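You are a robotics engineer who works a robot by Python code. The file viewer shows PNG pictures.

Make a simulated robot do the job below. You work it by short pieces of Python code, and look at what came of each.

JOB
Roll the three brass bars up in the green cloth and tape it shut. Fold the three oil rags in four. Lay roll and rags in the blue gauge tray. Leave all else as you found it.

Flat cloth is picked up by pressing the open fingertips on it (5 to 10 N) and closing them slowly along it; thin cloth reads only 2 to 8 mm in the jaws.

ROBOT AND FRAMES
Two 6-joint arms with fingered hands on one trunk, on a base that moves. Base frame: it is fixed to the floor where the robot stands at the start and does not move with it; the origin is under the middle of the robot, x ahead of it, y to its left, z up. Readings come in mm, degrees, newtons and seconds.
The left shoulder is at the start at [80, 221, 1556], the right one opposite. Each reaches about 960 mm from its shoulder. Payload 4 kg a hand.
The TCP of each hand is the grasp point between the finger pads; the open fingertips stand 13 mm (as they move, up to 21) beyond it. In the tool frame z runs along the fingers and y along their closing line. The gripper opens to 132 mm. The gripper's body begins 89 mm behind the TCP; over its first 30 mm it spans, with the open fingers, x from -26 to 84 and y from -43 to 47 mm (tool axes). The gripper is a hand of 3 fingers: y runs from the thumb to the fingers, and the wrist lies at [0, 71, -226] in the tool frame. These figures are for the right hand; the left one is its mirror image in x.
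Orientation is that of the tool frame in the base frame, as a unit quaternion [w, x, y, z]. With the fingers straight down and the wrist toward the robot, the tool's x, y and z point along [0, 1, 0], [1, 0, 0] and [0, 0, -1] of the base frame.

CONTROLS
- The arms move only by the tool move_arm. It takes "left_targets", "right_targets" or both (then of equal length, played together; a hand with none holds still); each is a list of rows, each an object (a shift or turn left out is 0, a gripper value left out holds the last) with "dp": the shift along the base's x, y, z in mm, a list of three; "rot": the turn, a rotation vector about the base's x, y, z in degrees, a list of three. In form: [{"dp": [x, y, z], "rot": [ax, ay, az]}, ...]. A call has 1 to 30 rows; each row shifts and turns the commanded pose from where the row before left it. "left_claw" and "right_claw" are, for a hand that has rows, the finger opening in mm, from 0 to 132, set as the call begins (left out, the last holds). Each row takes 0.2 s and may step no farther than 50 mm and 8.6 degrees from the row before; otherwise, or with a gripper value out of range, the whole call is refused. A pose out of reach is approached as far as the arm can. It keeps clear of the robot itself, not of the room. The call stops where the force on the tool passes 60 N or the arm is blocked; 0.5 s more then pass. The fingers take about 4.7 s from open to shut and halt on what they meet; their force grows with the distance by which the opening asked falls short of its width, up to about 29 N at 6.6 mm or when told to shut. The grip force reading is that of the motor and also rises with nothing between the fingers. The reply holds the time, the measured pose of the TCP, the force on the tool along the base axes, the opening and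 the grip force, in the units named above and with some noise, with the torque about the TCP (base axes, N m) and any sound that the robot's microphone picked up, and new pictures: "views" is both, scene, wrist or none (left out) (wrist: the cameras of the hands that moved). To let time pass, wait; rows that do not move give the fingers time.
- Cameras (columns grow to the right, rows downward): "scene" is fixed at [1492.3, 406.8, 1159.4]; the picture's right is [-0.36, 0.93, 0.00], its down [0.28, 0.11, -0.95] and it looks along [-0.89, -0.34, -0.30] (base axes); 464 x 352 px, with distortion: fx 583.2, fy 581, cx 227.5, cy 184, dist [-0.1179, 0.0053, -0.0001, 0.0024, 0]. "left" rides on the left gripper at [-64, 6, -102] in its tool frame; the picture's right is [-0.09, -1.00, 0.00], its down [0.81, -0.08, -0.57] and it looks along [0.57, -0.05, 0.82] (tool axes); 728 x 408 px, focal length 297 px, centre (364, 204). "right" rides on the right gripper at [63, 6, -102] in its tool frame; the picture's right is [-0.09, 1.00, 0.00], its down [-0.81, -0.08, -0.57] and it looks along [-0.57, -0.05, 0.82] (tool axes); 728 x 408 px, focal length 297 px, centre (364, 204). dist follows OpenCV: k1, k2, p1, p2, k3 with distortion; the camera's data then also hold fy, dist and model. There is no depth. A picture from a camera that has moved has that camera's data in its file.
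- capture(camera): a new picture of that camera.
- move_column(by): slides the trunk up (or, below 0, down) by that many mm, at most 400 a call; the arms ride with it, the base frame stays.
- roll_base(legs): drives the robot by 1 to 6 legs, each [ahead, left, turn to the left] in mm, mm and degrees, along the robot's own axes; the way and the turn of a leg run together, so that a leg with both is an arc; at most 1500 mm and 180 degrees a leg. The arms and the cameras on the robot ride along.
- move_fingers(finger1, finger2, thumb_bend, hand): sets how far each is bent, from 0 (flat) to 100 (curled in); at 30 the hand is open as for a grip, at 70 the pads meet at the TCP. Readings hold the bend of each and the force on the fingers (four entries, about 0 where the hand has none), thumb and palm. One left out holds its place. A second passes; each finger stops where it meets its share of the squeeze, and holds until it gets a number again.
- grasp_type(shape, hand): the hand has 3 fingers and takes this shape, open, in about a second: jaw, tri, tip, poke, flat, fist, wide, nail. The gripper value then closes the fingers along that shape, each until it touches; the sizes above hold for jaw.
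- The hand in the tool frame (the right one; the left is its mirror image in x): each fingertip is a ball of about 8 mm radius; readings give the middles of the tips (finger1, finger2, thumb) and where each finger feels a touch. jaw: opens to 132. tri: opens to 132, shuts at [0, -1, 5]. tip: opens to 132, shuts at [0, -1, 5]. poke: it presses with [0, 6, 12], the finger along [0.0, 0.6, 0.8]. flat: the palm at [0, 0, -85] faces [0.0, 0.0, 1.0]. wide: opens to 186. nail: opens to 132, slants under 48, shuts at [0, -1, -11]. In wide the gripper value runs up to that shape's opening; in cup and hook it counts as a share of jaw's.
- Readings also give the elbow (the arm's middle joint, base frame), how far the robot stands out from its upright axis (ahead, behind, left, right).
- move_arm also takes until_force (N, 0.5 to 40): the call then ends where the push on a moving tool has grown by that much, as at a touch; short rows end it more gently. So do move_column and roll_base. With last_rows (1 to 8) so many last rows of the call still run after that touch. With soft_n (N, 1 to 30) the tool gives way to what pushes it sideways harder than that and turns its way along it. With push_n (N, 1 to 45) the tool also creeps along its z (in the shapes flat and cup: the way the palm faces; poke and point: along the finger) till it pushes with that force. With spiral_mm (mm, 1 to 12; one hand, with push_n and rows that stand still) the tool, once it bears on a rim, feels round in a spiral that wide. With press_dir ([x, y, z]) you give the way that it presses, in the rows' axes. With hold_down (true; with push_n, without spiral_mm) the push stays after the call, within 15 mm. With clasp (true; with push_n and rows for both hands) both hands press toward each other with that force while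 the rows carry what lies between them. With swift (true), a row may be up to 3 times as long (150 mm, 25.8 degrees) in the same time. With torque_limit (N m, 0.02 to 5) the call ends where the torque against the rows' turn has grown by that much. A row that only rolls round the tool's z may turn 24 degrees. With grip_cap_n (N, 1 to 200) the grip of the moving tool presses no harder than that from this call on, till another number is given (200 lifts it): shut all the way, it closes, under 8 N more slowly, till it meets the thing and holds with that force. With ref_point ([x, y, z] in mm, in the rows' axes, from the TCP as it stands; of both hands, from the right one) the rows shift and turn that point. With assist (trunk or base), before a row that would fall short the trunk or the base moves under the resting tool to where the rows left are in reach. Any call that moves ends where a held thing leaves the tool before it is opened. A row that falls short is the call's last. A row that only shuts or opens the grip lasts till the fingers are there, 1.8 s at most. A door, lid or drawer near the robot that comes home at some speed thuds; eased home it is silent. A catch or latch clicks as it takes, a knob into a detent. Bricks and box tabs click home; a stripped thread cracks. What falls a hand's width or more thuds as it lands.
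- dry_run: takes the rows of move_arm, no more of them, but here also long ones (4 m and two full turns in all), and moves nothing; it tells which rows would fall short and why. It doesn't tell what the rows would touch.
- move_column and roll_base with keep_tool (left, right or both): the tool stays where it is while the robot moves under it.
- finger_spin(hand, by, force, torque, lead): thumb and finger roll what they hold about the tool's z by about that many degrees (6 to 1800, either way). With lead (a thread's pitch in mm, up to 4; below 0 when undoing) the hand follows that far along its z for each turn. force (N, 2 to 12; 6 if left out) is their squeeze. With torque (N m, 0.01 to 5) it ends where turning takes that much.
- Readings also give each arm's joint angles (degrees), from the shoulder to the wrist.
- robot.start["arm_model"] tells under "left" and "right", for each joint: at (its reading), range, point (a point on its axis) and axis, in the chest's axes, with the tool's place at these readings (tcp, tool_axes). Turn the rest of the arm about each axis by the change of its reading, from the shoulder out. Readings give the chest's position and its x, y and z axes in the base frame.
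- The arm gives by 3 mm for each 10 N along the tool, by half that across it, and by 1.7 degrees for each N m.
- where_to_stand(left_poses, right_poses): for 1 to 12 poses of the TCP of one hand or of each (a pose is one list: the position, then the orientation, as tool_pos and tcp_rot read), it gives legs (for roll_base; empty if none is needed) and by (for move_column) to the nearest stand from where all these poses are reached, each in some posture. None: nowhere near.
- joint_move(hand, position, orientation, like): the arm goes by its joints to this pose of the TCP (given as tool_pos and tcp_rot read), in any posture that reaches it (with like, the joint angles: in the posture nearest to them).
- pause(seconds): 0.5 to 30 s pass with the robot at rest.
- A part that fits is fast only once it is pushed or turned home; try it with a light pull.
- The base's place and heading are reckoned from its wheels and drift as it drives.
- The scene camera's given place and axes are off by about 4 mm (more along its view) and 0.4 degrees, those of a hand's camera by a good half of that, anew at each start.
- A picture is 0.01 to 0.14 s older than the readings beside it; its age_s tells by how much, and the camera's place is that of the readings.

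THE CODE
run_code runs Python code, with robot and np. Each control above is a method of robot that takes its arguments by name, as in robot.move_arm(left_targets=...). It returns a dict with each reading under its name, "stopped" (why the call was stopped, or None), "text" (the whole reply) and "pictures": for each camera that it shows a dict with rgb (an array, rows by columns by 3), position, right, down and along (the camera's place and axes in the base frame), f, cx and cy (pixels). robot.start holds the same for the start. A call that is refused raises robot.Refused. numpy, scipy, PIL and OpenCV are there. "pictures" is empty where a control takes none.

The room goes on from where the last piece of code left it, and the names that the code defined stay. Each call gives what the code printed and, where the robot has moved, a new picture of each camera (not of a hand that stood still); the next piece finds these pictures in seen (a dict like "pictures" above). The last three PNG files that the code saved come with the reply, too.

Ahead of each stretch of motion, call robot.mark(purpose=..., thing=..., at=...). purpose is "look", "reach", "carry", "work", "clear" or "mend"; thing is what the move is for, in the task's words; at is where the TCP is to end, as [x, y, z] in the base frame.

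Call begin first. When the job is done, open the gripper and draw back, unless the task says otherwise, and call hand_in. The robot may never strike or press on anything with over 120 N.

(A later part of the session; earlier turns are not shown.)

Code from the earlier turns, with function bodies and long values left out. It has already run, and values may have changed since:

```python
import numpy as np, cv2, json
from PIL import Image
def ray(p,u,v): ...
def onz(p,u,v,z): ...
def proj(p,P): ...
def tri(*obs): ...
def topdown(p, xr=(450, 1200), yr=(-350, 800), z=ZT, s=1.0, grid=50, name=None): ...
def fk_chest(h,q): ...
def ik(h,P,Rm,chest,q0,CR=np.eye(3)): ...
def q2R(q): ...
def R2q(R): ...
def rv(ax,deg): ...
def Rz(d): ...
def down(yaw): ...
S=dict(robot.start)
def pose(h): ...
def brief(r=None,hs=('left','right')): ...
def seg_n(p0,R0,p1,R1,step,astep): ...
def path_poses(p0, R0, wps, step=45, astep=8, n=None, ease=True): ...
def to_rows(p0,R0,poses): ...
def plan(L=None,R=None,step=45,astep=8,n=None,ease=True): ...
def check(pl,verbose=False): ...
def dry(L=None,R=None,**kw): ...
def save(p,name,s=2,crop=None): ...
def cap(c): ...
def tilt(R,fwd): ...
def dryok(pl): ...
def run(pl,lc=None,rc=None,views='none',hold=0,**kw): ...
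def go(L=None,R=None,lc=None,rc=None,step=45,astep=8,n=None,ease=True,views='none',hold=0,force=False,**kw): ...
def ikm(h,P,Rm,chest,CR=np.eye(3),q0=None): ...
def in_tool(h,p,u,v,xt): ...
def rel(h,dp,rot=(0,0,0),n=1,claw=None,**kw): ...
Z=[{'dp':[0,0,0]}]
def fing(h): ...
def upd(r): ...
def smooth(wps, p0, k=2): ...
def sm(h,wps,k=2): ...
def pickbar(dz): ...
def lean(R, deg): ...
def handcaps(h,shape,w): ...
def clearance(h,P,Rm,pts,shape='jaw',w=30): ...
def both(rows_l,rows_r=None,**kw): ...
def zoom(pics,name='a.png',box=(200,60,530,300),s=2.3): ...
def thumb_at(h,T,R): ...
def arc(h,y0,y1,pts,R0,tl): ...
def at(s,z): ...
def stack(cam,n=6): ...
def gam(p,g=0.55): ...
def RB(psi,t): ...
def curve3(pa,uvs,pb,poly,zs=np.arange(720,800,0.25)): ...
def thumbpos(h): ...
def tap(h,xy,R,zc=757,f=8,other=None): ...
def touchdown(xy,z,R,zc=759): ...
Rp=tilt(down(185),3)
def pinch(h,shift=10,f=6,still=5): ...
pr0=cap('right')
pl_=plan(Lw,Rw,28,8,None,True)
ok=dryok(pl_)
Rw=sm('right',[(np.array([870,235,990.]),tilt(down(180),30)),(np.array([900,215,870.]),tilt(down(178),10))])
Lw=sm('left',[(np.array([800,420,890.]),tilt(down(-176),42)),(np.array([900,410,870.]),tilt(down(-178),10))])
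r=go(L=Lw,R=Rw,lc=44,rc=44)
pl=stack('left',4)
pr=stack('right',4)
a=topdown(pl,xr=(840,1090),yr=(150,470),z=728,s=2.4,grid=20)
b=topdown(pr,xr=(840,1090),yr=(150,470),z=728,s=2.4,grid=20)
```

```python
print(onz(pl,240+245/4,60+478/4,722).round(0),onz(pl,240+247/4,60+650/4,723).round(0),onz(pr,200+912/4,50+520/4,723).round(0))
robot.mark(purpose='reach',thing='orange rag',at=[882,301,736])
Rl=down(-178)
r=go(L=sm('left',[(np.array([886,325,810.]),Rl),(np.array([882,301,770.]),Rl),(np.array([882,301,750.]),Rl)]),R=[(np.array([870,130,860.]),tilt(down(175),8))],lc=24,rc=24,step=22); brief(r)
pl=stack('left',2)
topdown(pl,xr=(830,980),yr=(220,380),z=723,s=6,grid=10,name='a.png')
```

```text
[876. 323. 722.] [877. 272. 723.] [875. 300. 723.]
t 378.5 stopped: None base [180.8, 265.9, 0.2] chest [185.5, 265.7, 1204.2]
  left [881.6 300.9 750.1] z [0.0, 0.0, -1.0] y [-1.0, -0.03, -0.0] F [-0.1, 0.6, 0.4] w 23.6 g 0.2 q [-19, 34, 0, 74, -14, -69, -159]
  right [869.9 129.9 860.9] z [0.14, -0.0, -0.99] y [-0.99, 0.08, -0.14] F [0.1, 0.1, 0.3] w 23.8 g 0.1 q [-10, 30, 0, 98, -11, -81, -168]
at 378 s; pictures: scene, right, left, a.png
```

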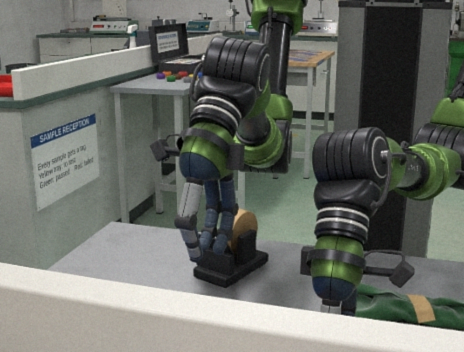

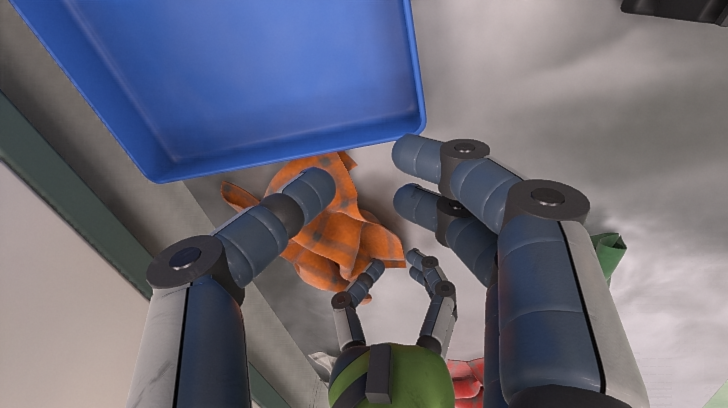

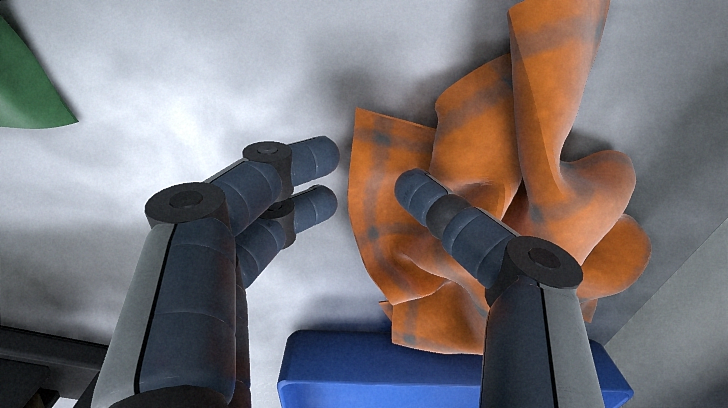

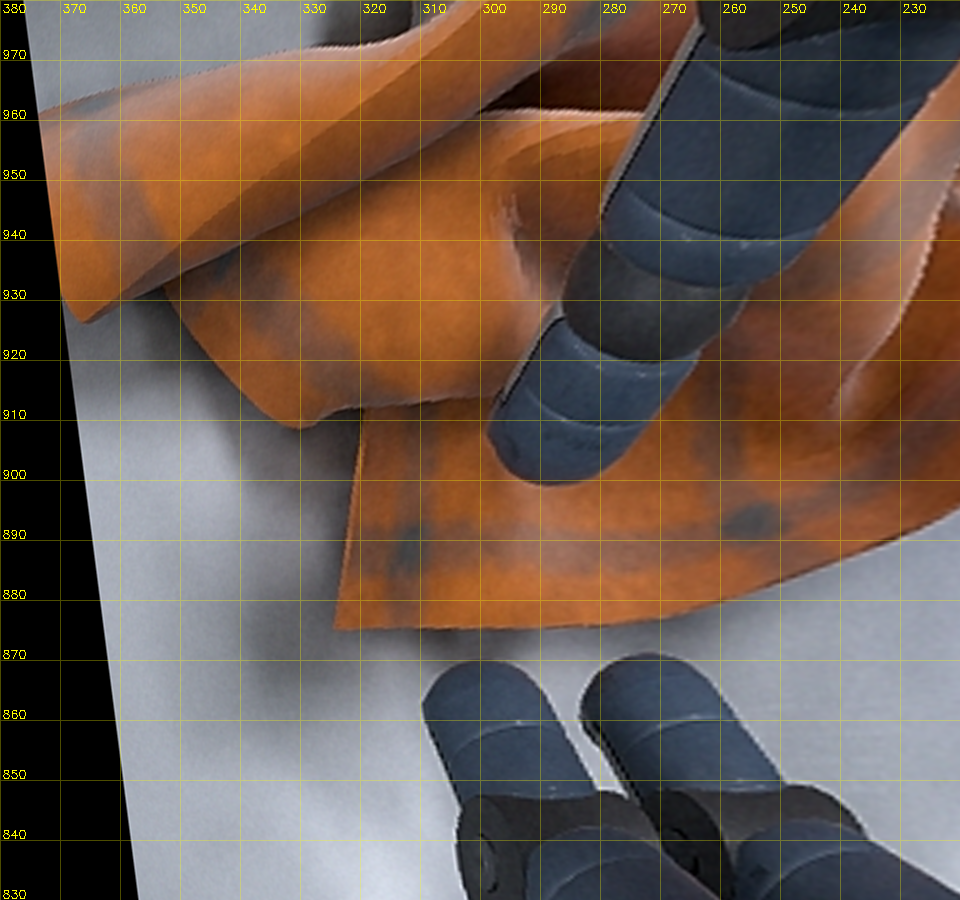

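```python
r=go(L=[(np.array([882.5,301,738.]),Rl)],step=6)
robot.mark(purpose='work',thing='orange rag',at=[891,301,735])
pinch('left',shift=8,f=7)
pl0=cap('left')
if S['left_grasp_force']>15:
    robot.mark(purpose='carry',thing='orange rag',at=[880,310,785])
    r=rel('left',[-10,10,50],n=4); brief(r,['left']); fing('left')
pl=cap('left'); pr=cap('right'); zoom([pl0,pl],'a.png',box=(260,60,500,330),s=3); save(pr,'r.png',5,crop=(220,140,460,340))
```

```text
pressed [883.4 300.9 734.2] [-0.2, 0.6, 10.7]
t 382.7 stopped: None base [180.9, 265.9, 0.2] chest [184.9, 265.6, 1204.1]
  left [891.4 300.5 734.2] z [0.01, 0.0, -1.0] y [-1.0, -0.03, -0.01] F [0.2, 0.4, 4.8] w 0.0 g 29.2 q [-19, 35, 0, 69, -15, -66, -158]
   tips [[-12.0, 4.4, 5.2], [12.2, 4.1, 5.8], [-0.2, -6.3, 2.6]] ff [2.4, 0.1, 0.0, 0.0, 0.0, 0.1] touch [[-10.0, 1.1, 10.6], None, None] T [-0.05, -0.03, 0.0]
t 384.0 stopped: None base [180.8, 265.9, 0.2] chest [185.4, 265.7, 1204.2]
  left [880.7 311.5 781.9] z [0.0, 0.0, -1.0] y [-1.0, -0.03, -0.0] F [-0.4, 0.4, -0.3] w 0.0 g 29.4 q [-18, 34, 0, 78, -13, -74, -161]
   tips [[-12.0, 4.4, 5.2], [12.2, 4.1, 5.8], [-0.2, -6.3, 2.6]] ff [0.1, 0.1, 0.0, 0.1, 0.1, 0.1] touch None T [-0.06, -0.07, -0.01]
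at 384 s; pictures: scene, left, a.png, r.png
```

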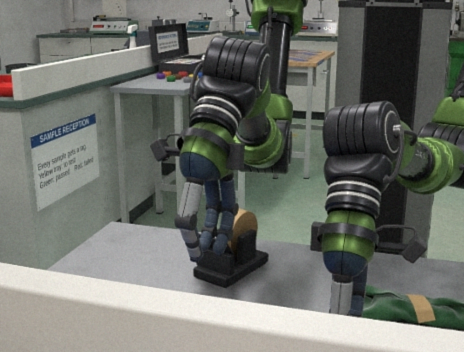

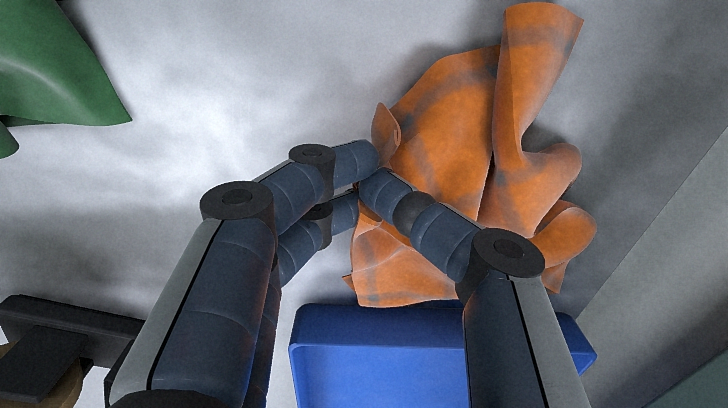

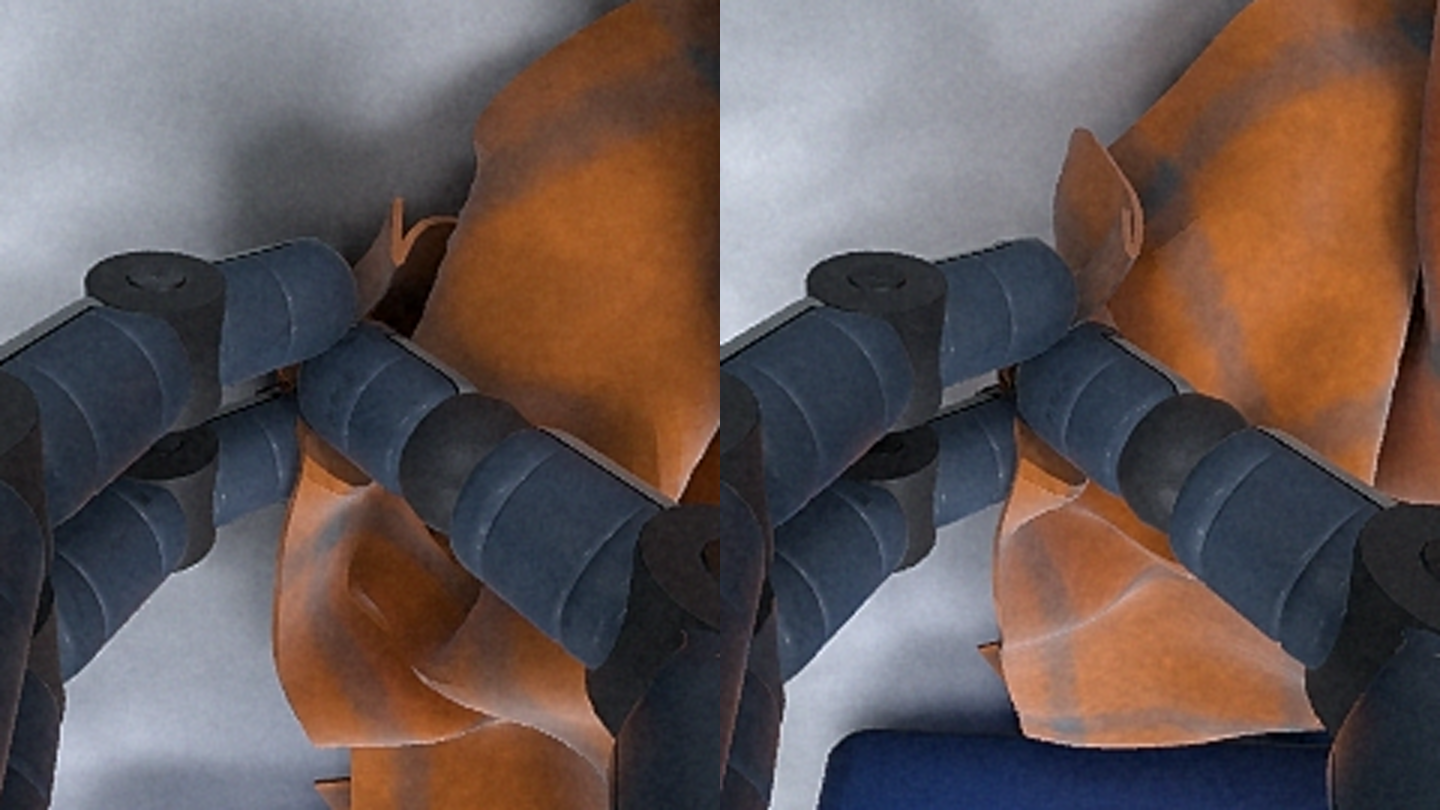

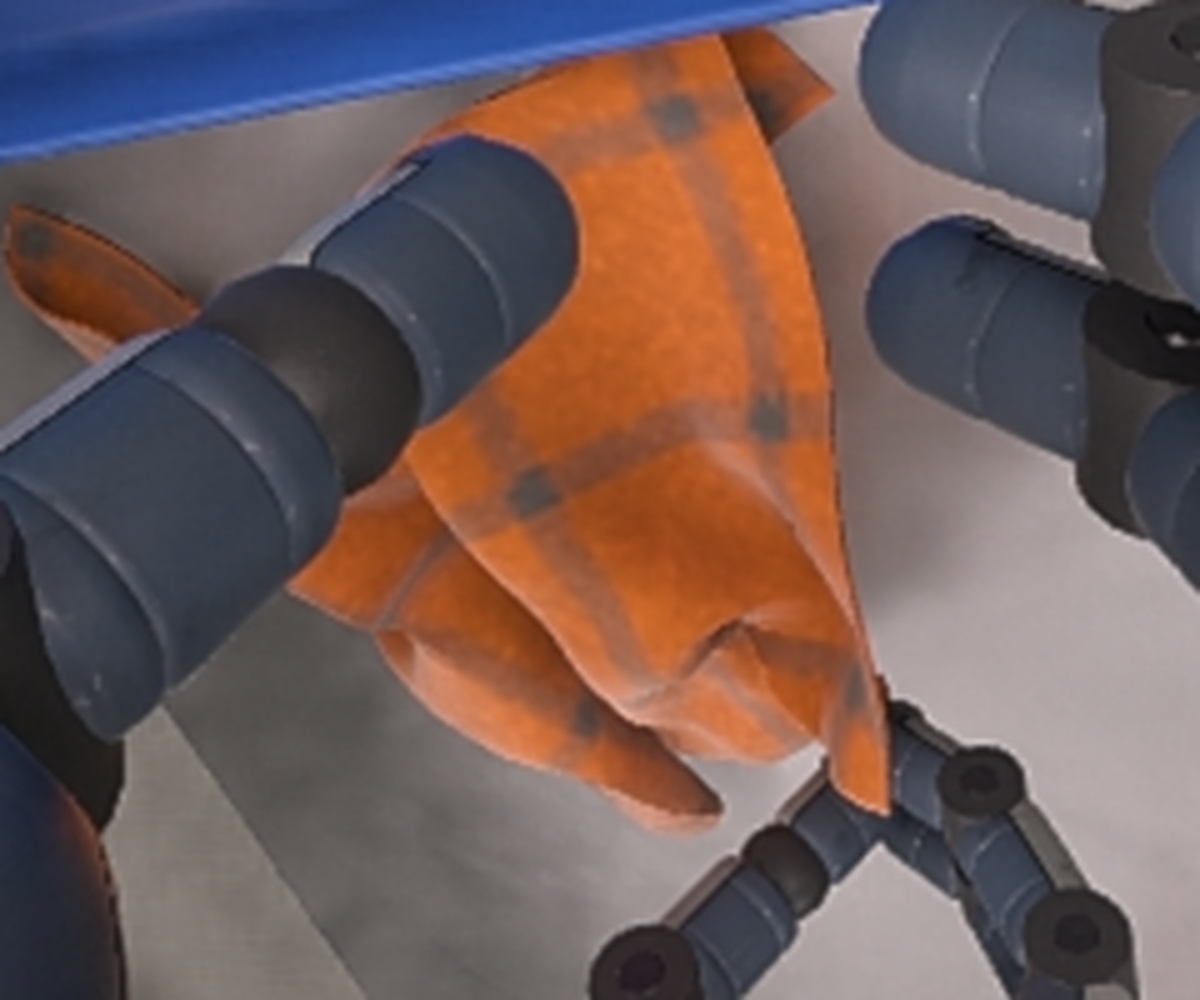

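```python
robot.mark(purpose='work',thing='orange rag',at=[860,470,785])
r=go(L=[(np.array([862,470,785.]),down(-174))],R=[(np.array([880,200,840.]),tilt(down(177),5))],step=18); brief(r); fing('left')
pl=stack('left',2); pr=stack('right',2)
save(pr,'r.png',4,crop=(200,80,520,380))
a=topdown(pl,xr=(800,1060),yr=(180,500),z=724,s=2.4,grid=20); b=topdown(pr,xr=(800,1060),yr=(180,500),z=724,s=2.4,grid=20)
Image.fromarray(np.hstack([a,b])).save('a.png')
```

```text
t 386.9 stopped: None base [180.8, 265.9, 0.2] chest [185.5, 266.3, 1204.2]
  left [862.1 469.8 784.7] z [-0.0, 0.0, -1.0] y [-0.99, -0.11, 0.0] F [-0.1, 0.3, -0.1] w 0.0 g 29.3 q [-3, 28, 0, 90, -6, -78, -172]
  right [880.5 201.  839.5] z [0.09, 0.0, -1.0] y [-0.99, 0.05, -0.09] F [-0.3, 0.1, 0.5] w 23.8 g 0.0 q [-17, 33, 0, 88, -14, -78, -163]
   tips [[-12.0, 4.4, 5.2], [12.2, 4.1, 5.8], [-0.2, -6.3, 2.6]] ff [0.0, 0.0, 0.1, 0.0, 0.1, 0.0] touch None T [-0.05, -0.01, -0.01]
at 387 s; pictures: scene, right, left, r.png, a.png
```

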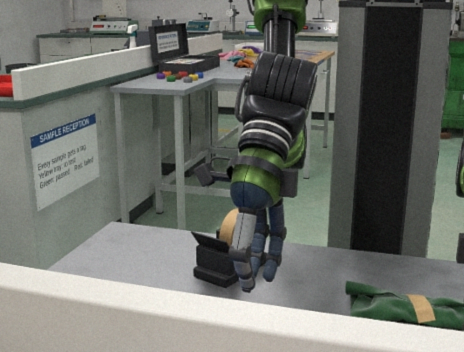

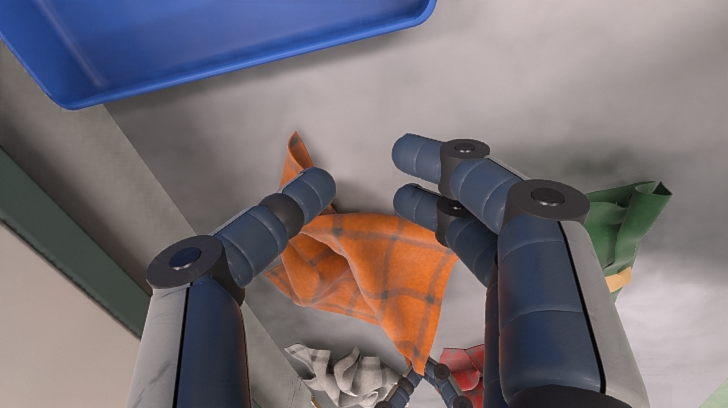

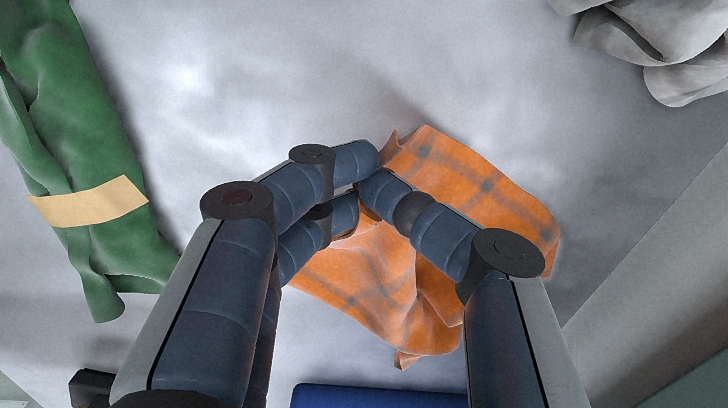

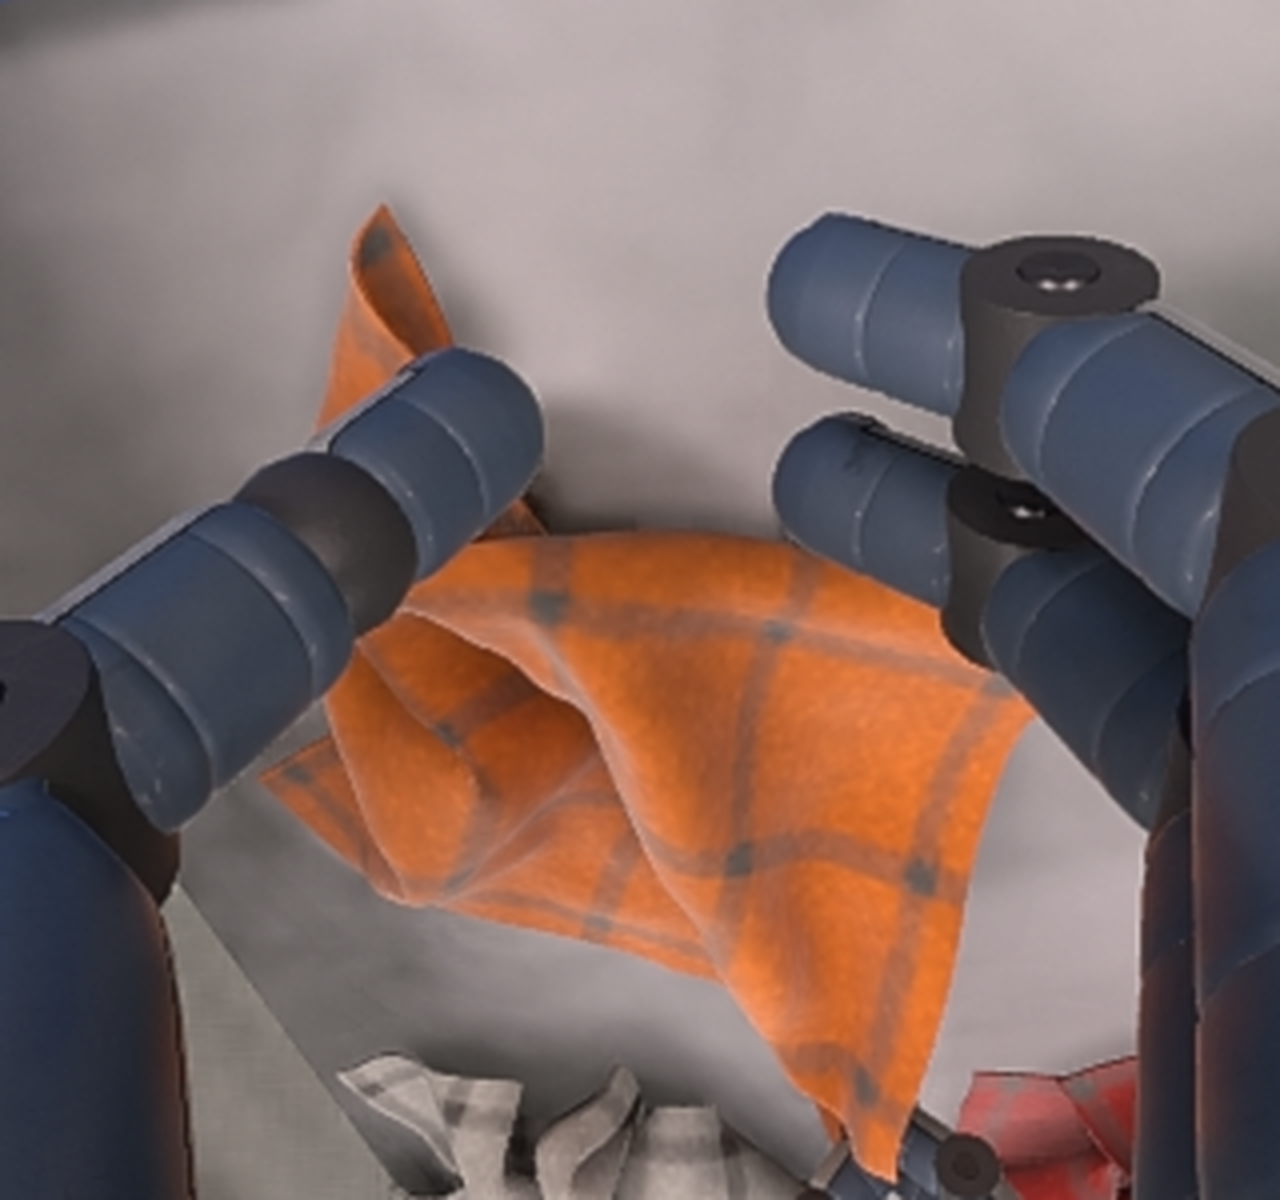

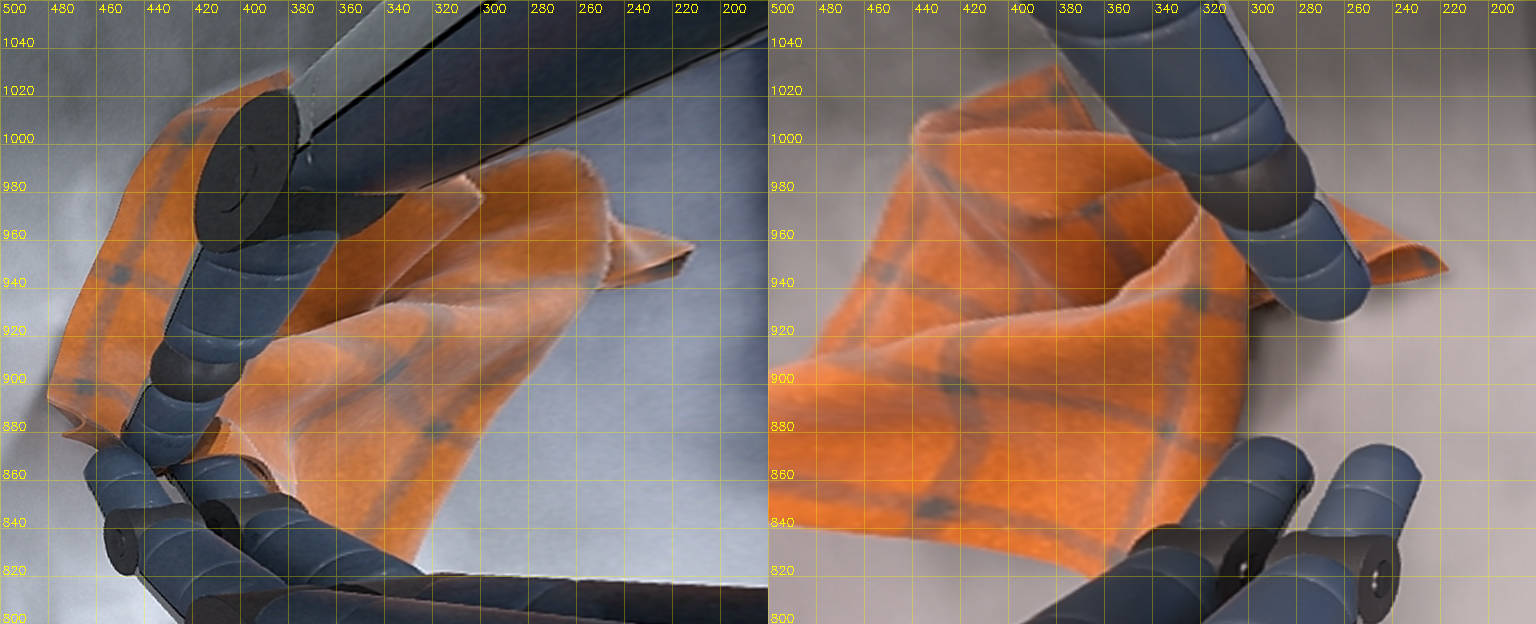

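```python
robot.mark(purpose='work',thing='orange rag',at=[860,370,1010])
Lw=sm('left',[(np.array([865,420,900.]),tilt(down(-175),10)),(np.array([865,370,1015.]),tilt(down(-176),24))])
Rw=[(np.array([830,215,825.]),tilt(rv([1,0,0],25)@down(172),10))]
r=go(L=Lw,R=Rw,step=22,rc=36); brief(r); fing('left')
pr=stack('right',3); ps=stack('scene',3); pl=cap('left')
save(pr,'r.png',2); save(ps,'s.png',4,crop=(220,60,464,330)); save(pl,'l.png',2)
```

```text
t 390.1 stopped: None base [180.8, 265.9, 0.2] chest [185.0, 265.7, 1204.2]
  left [ 864.8  369.7 1015.3] z [0.41, 0.0, -0.91] y [-0.91, -0.07, -0.4] F [0.4, 1.4, -0.8] w 0.0 g 28.3 q [-15, 36, 0, 113, -16, -86, -169]
  right [830.  214.6 825.4] z [0.16, 0.42, -0.89] y [-0.99, 0.13, -0.12] F [-0.9, -0.2, 1.4] w 35.8 g 0.1 q [-10, 20, 0, 104, 6, -71, -153]
   tips [[-12.0, 4.4, 5.2], [12.2, 4.1, 5.8], [0.4, -5.1, 2.2]] ff [0.1, 0.0, 0.0, 0.0, 0.0, 0.1] touch None T [-0.16, -0.01, -0.11]
at 392 s; pictures: scene, right, left, r.png, s.png, l.png
```

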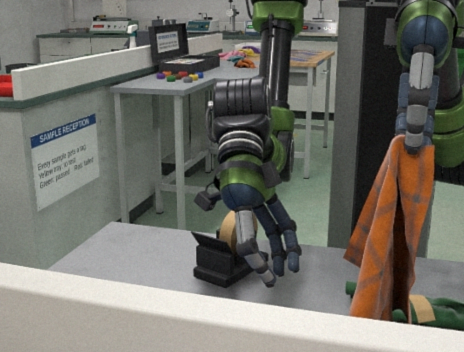

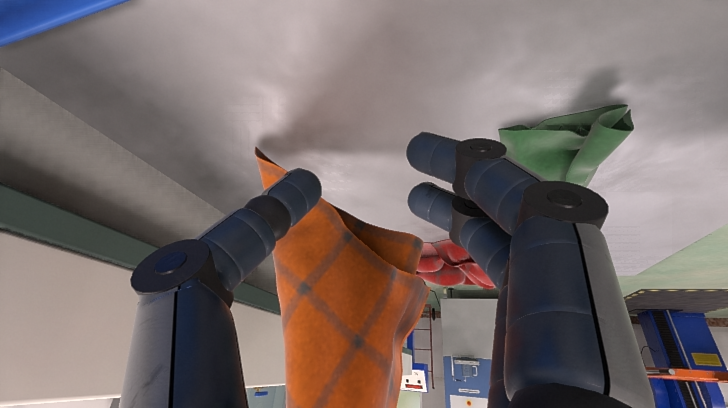

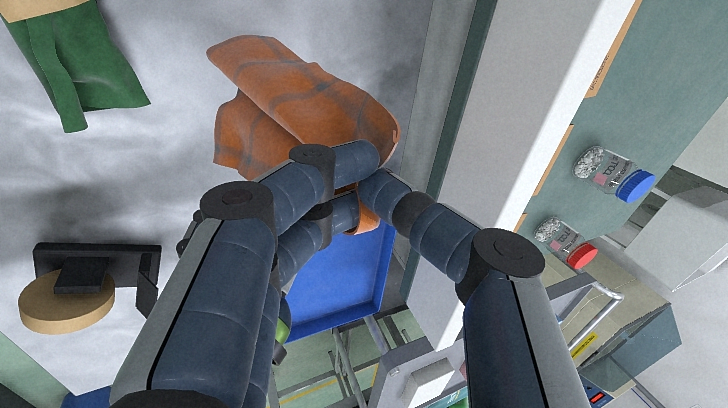

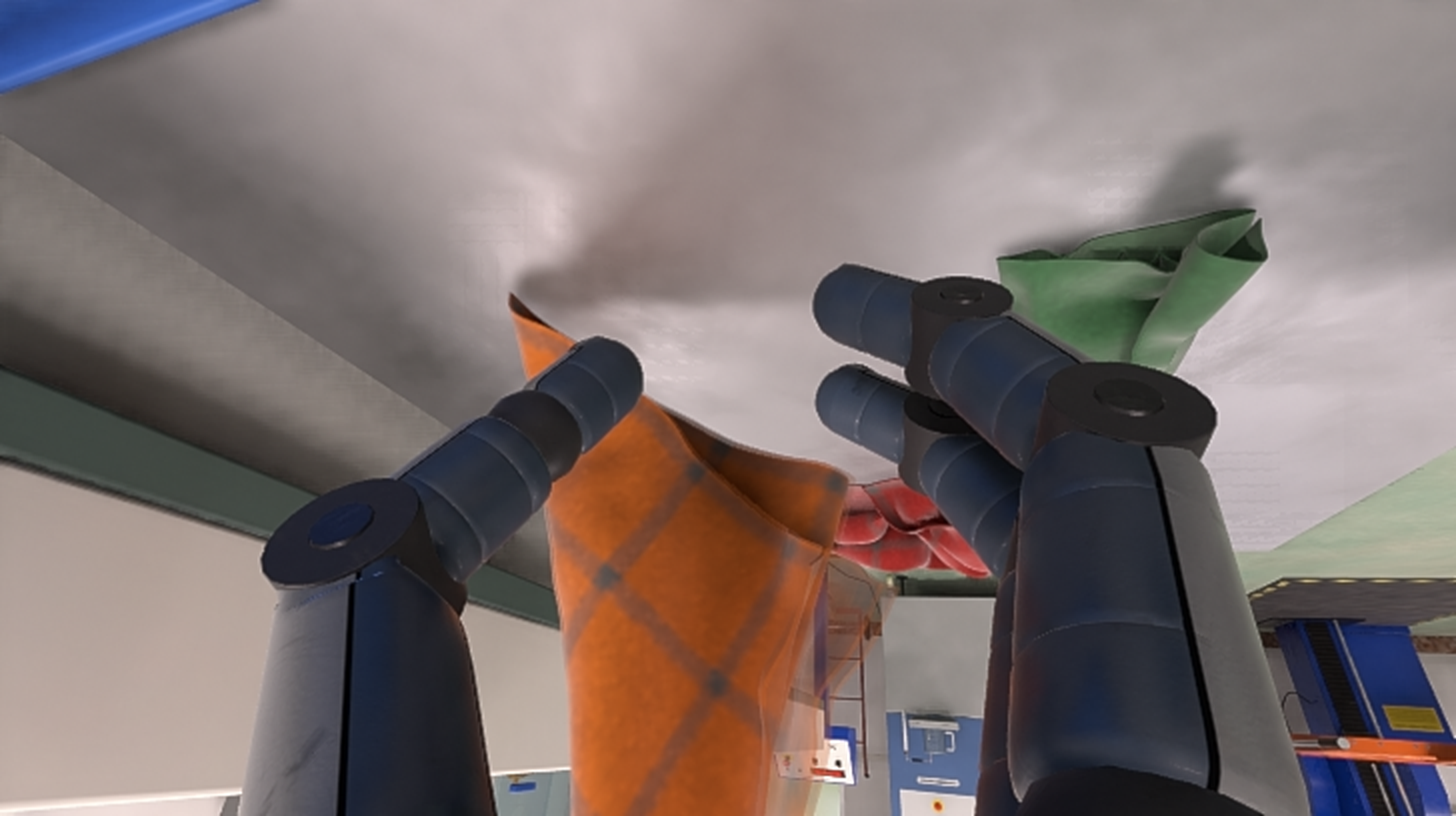

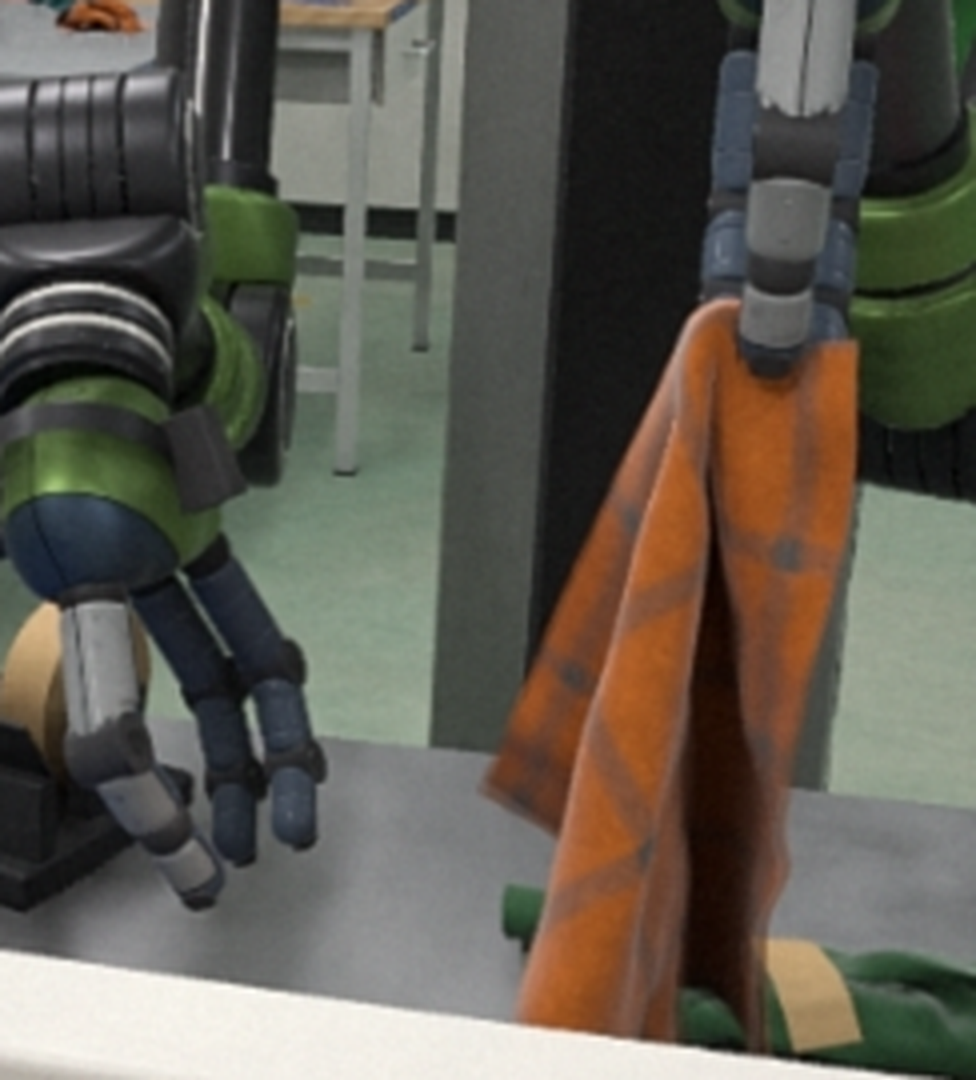

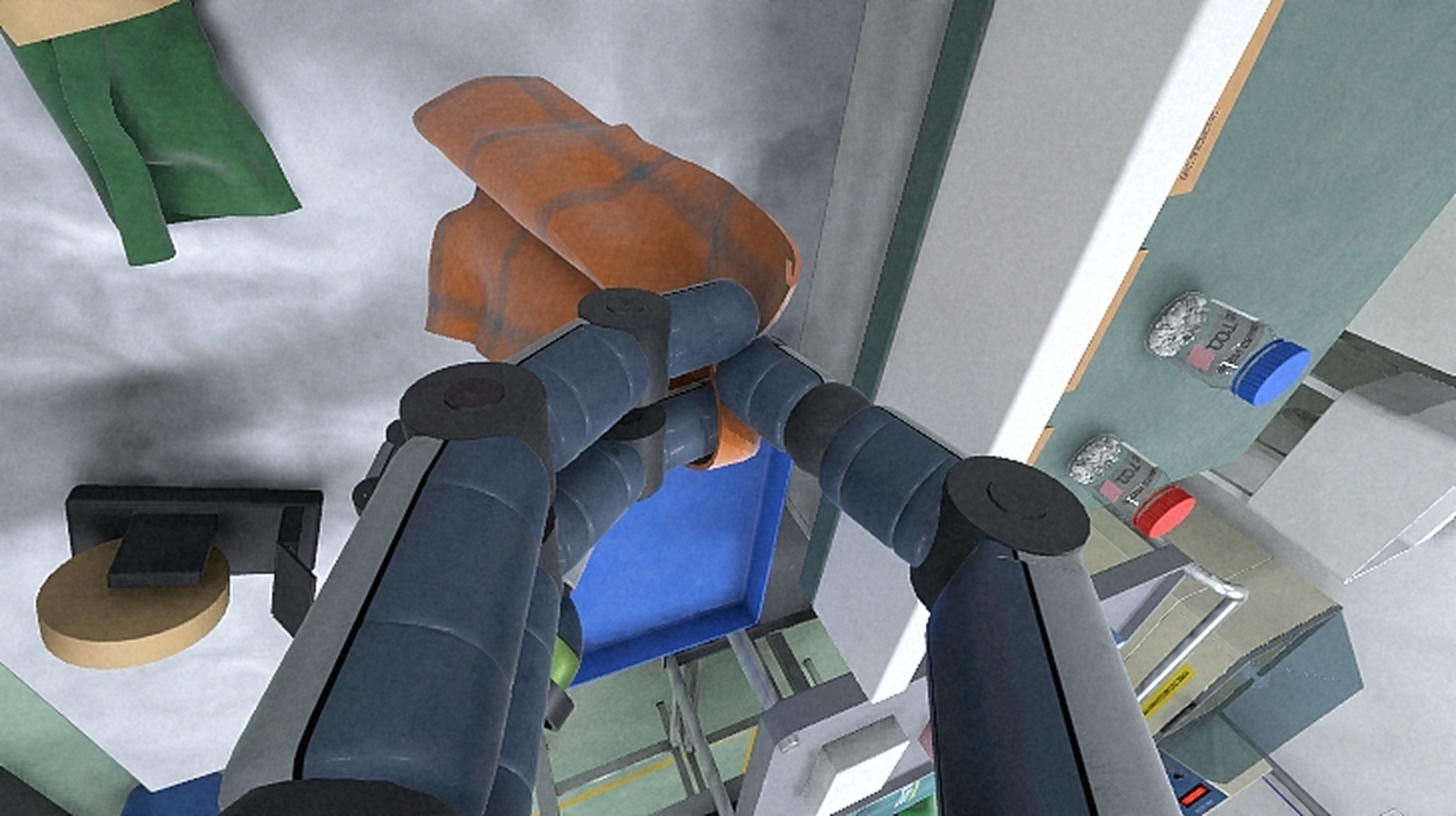

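```python
pr=stack('right',3); ps=stack('scene',4); pl=stack('left',3); print(S['clock'], robot.capture(camera='scene').get('clock'))
save(pr,'r.png',4,crop=(230,130,520,408)); save(ps,'s.png',5,crop=(300,120,464,330)); save(pl,'l.png',5,crop=(190,20,430,250))
```

```text
390.1 None
at 393 s; pictures: r.png, s.png, l.png
```

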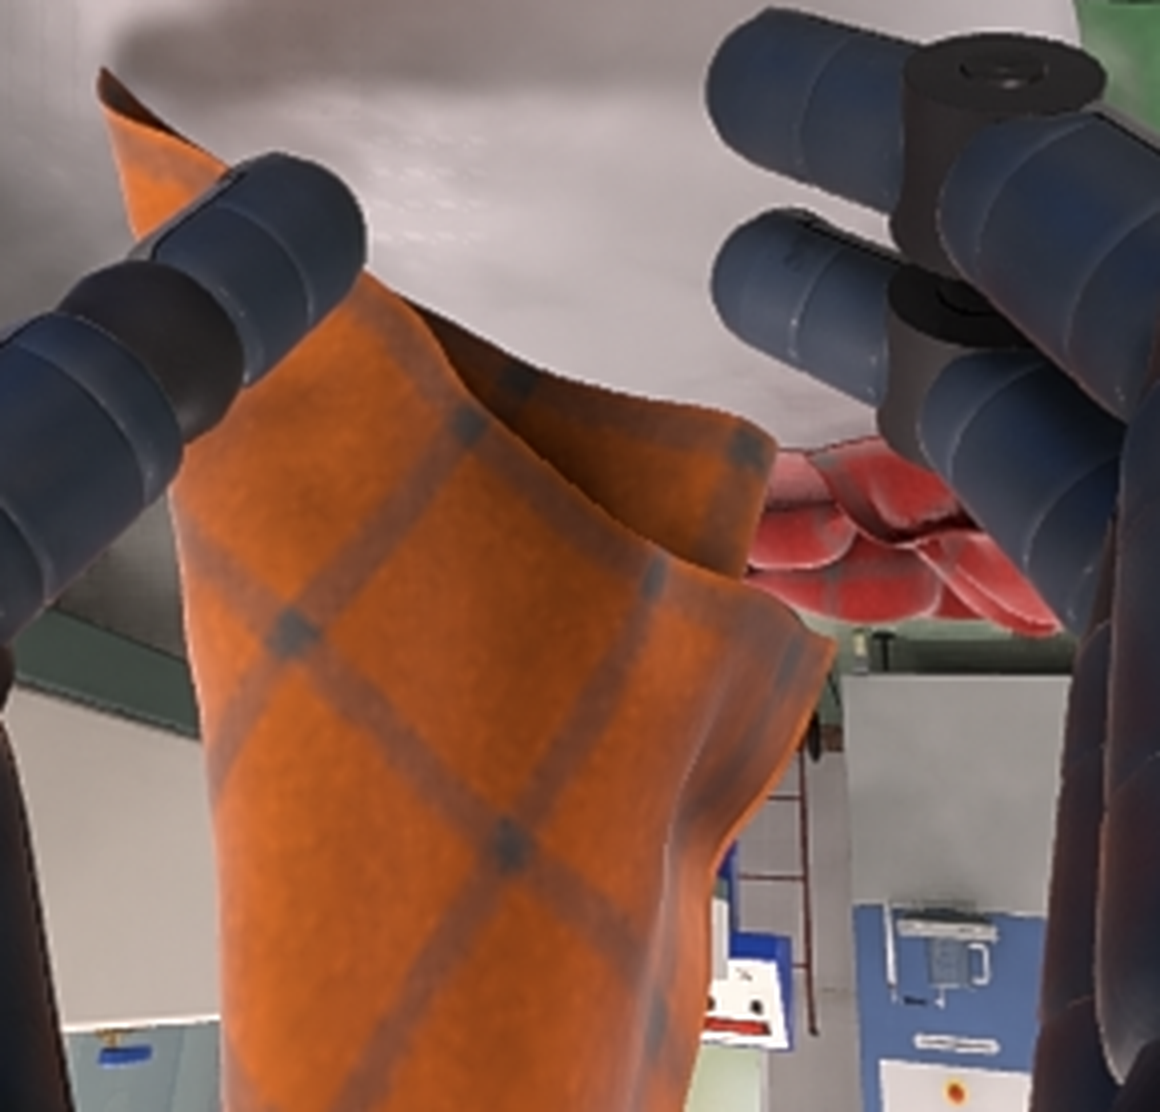

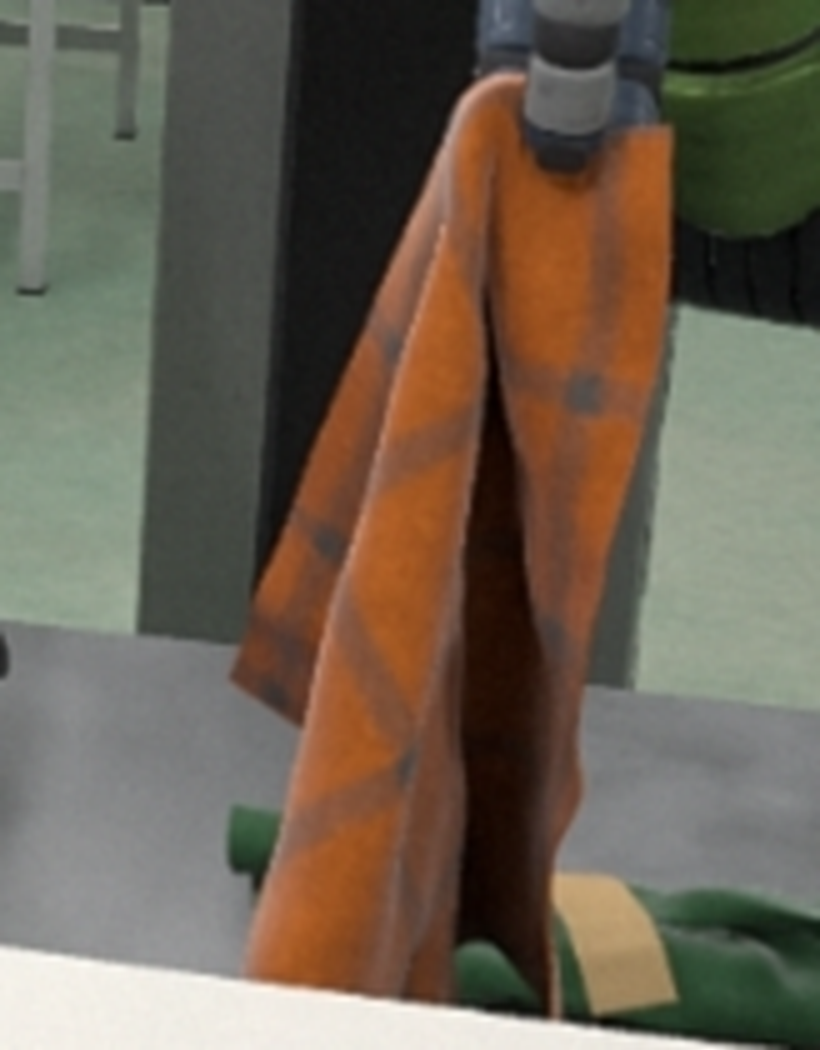

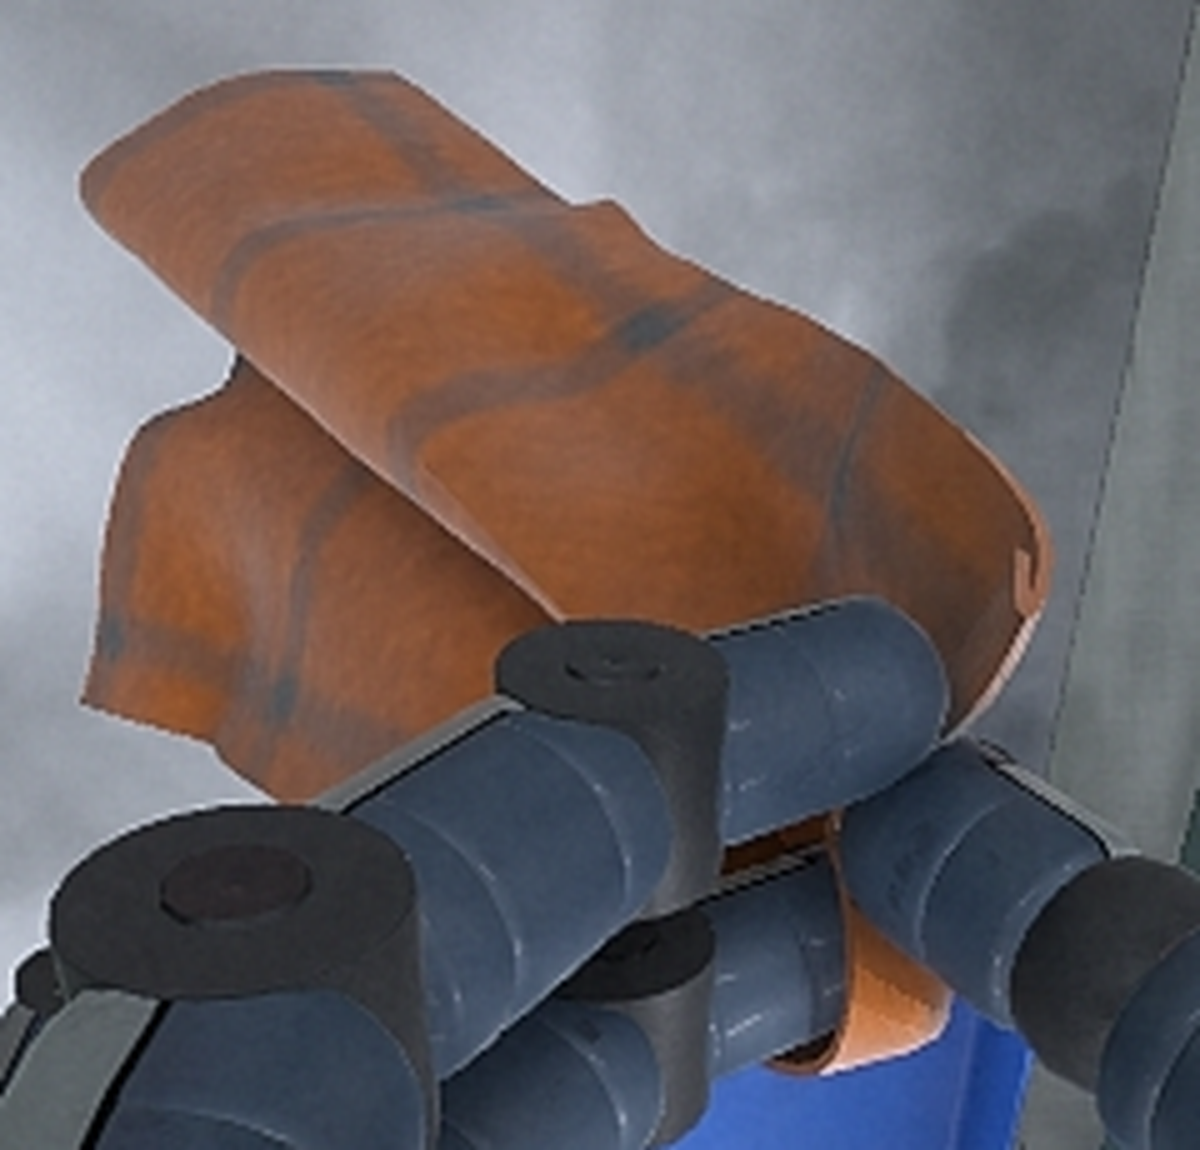

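```python
def L5(u,v): return (pl,190+u/5,20+v/5)
def R4(u,v): return (pr,230+u/4,130+v/4)
def S5(u,v): return (ps,300+u/5-4,120+v/5)
print('C1',tri(L5(82,703),R4(837,640),S5(231,680)),tri(L5(82,703),R4(837,640)))
print('dot0',tri(L5(112,640),R4(787,665),S5(275,693)))
print('dot1',tri(L5(283,703),R4(715,790),S5(328,543)))
print('bend',tri(L5(140,428),R4(760,588)))
print('C4',onz(pr,230+103/4,130+68/4,722))
print(pose('left')[0])
```

```text
C1 (array([801.9, 298.1, 846.6]), [1.7, 1.3, 1.8]) (array([801.7, 296.8, 847.4]), [1.0, 1.0])
dot0 (array([808.7, 310.4, 847.9]), [1.6, 0.7, 1.9])
dot1 (array([823.3, 318.1, 881. ]), [9.8, 14.9, 13.8])
bend (array([815.2, 338.1, 828.9]), [1.7, 1.7])
C4 [957.9 301.3 722. ]
[ 864.8  369.7 1015.3]
at 393 s; pictures: none, as the robot has not moved
```

```python
def unit(v): v=np.array(v,float); return v/np.linalg.norm(v)
print('dot1 LS',tri(L5(283,703),S5(328,543)),' edge LS',tri(L5(215,745),S5(262,600)))
C1=np.array([802,297.3,847.]); e1=unit(np.array([862,358,1012.])-C1); e2=np.array([815.2,338.1,828.9])-C1; e2=unit(e2-e1*(e2@e1)); nn=np.cross(e1,e2); print(e1.round(2),e2.round(2),nn.round(2))
for a in (0,10,20):
    z=np.cos(np.radians(a))*e2-np.sin(np.radians(a))*e1; Rg=np.column_stack([np.cross(nn,z),nn,z])
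    G=C1+e1*20+e2*14-z*5
    pl_=plan(None,sm('right',[(G-z*60,Rg),(G-z*32,Rg)])+[(G,Rg)],45,8,None,True)
    q,e=ikm('right',G,Rg,np.array(S['chest position']),q0=np.array(S['right_joint angles']))
    print(a,dryok(pl_),G.round(),q.round(),round(float(e),1),'cam',(G+Rg@[84,6,-102]).round())
```

```text
dot1 LS (array([830.9, 323.7, 898.5]), [1.3, 1.3])  edge LS (array([822. , 306.9, 878.1]), [2.1, 2.1])
[0.3 0.3 0.9] [ 0.3  0.9 -0.4] [-0.9  0.4  0.2]
0 True [811. 312. 861.] [ -13.   12.    0.  105.   16.  -55. -114.] 0.0 cam [750. 198. 830.]
10 True [811. 312. 862.] [ -15.   16.    0.  105.   11.  -66. -116.] 0.0 cam [753. 193. 853.]
20 True [812. 312. 862.] [ -17.   21.    0.  103.    5.  -76. -119.] 0.0 cam [758. 192. 876.]
at 393 s; pictures: scene
```

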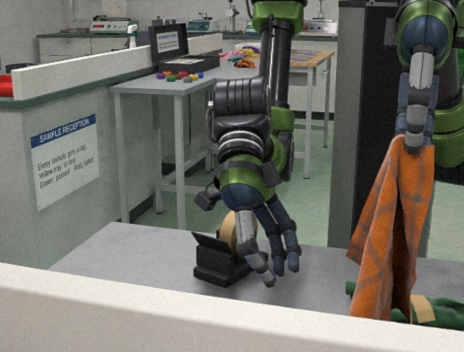

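```python
e1=unit([0.46,0.29,0.84]); e2=np.array([815.2,338.1,828.9])-C1; e2=unit(e2-e1*(e2@e1)); nn=np.cross(e1,e2)
a=6; z=np.cos(np.radians(a))*e2-np.sin(np.radians(a))*e1; Rg=np.column_stack([np.cross(nn,z),nn,z])
G=C1+e1*20+e2*14-z*5; print(G,Rg.round(2))
robot.mark(purpose='reach',thing='orange rag corner',at=G.round().tolist())
r=go(R=sm('right',[(G-z*70,Rg),(G-z*38,Rg)]),rc=30,step=20); brief(r,['right'])
pr=stack('right',2); ps=stack('scene',2)
q=dict(pr); im=pr['rgb'].copy()
for u,v in proj(pr,[C1,C1+e1*20+e2*14]): cv2.circle(im,(int(round(u)),int(round(v))),1,(0,255,0),-1)
q['rgb']=im; save(q,'r.png',4,crop=(230,60,520,340)); save(ps,'s.png',5,crop=(280,170,444,330))
```

```text
[813.8 311.  860.3] [[-0.5 -0.8  0.2]
 [-0.4  0.4  0.8]
 [-0.8  0.3 -0.5]]
t 395.2 stopped: None base [180.8, 265.9, 0.2] chest [185.0, 265.8, 1204.2]
  right [806.2 280.  879.8] z [0.21, 0.83, -0.52] y [-0.85, 0.42, 0.32] F [-2.0, 0.1, 1.6] w 29.3 g 0.1 q [-10, 16, 0, 109, 14, -74, -111]
at 395 s; pictures: scene, right, r.png, s.png
```

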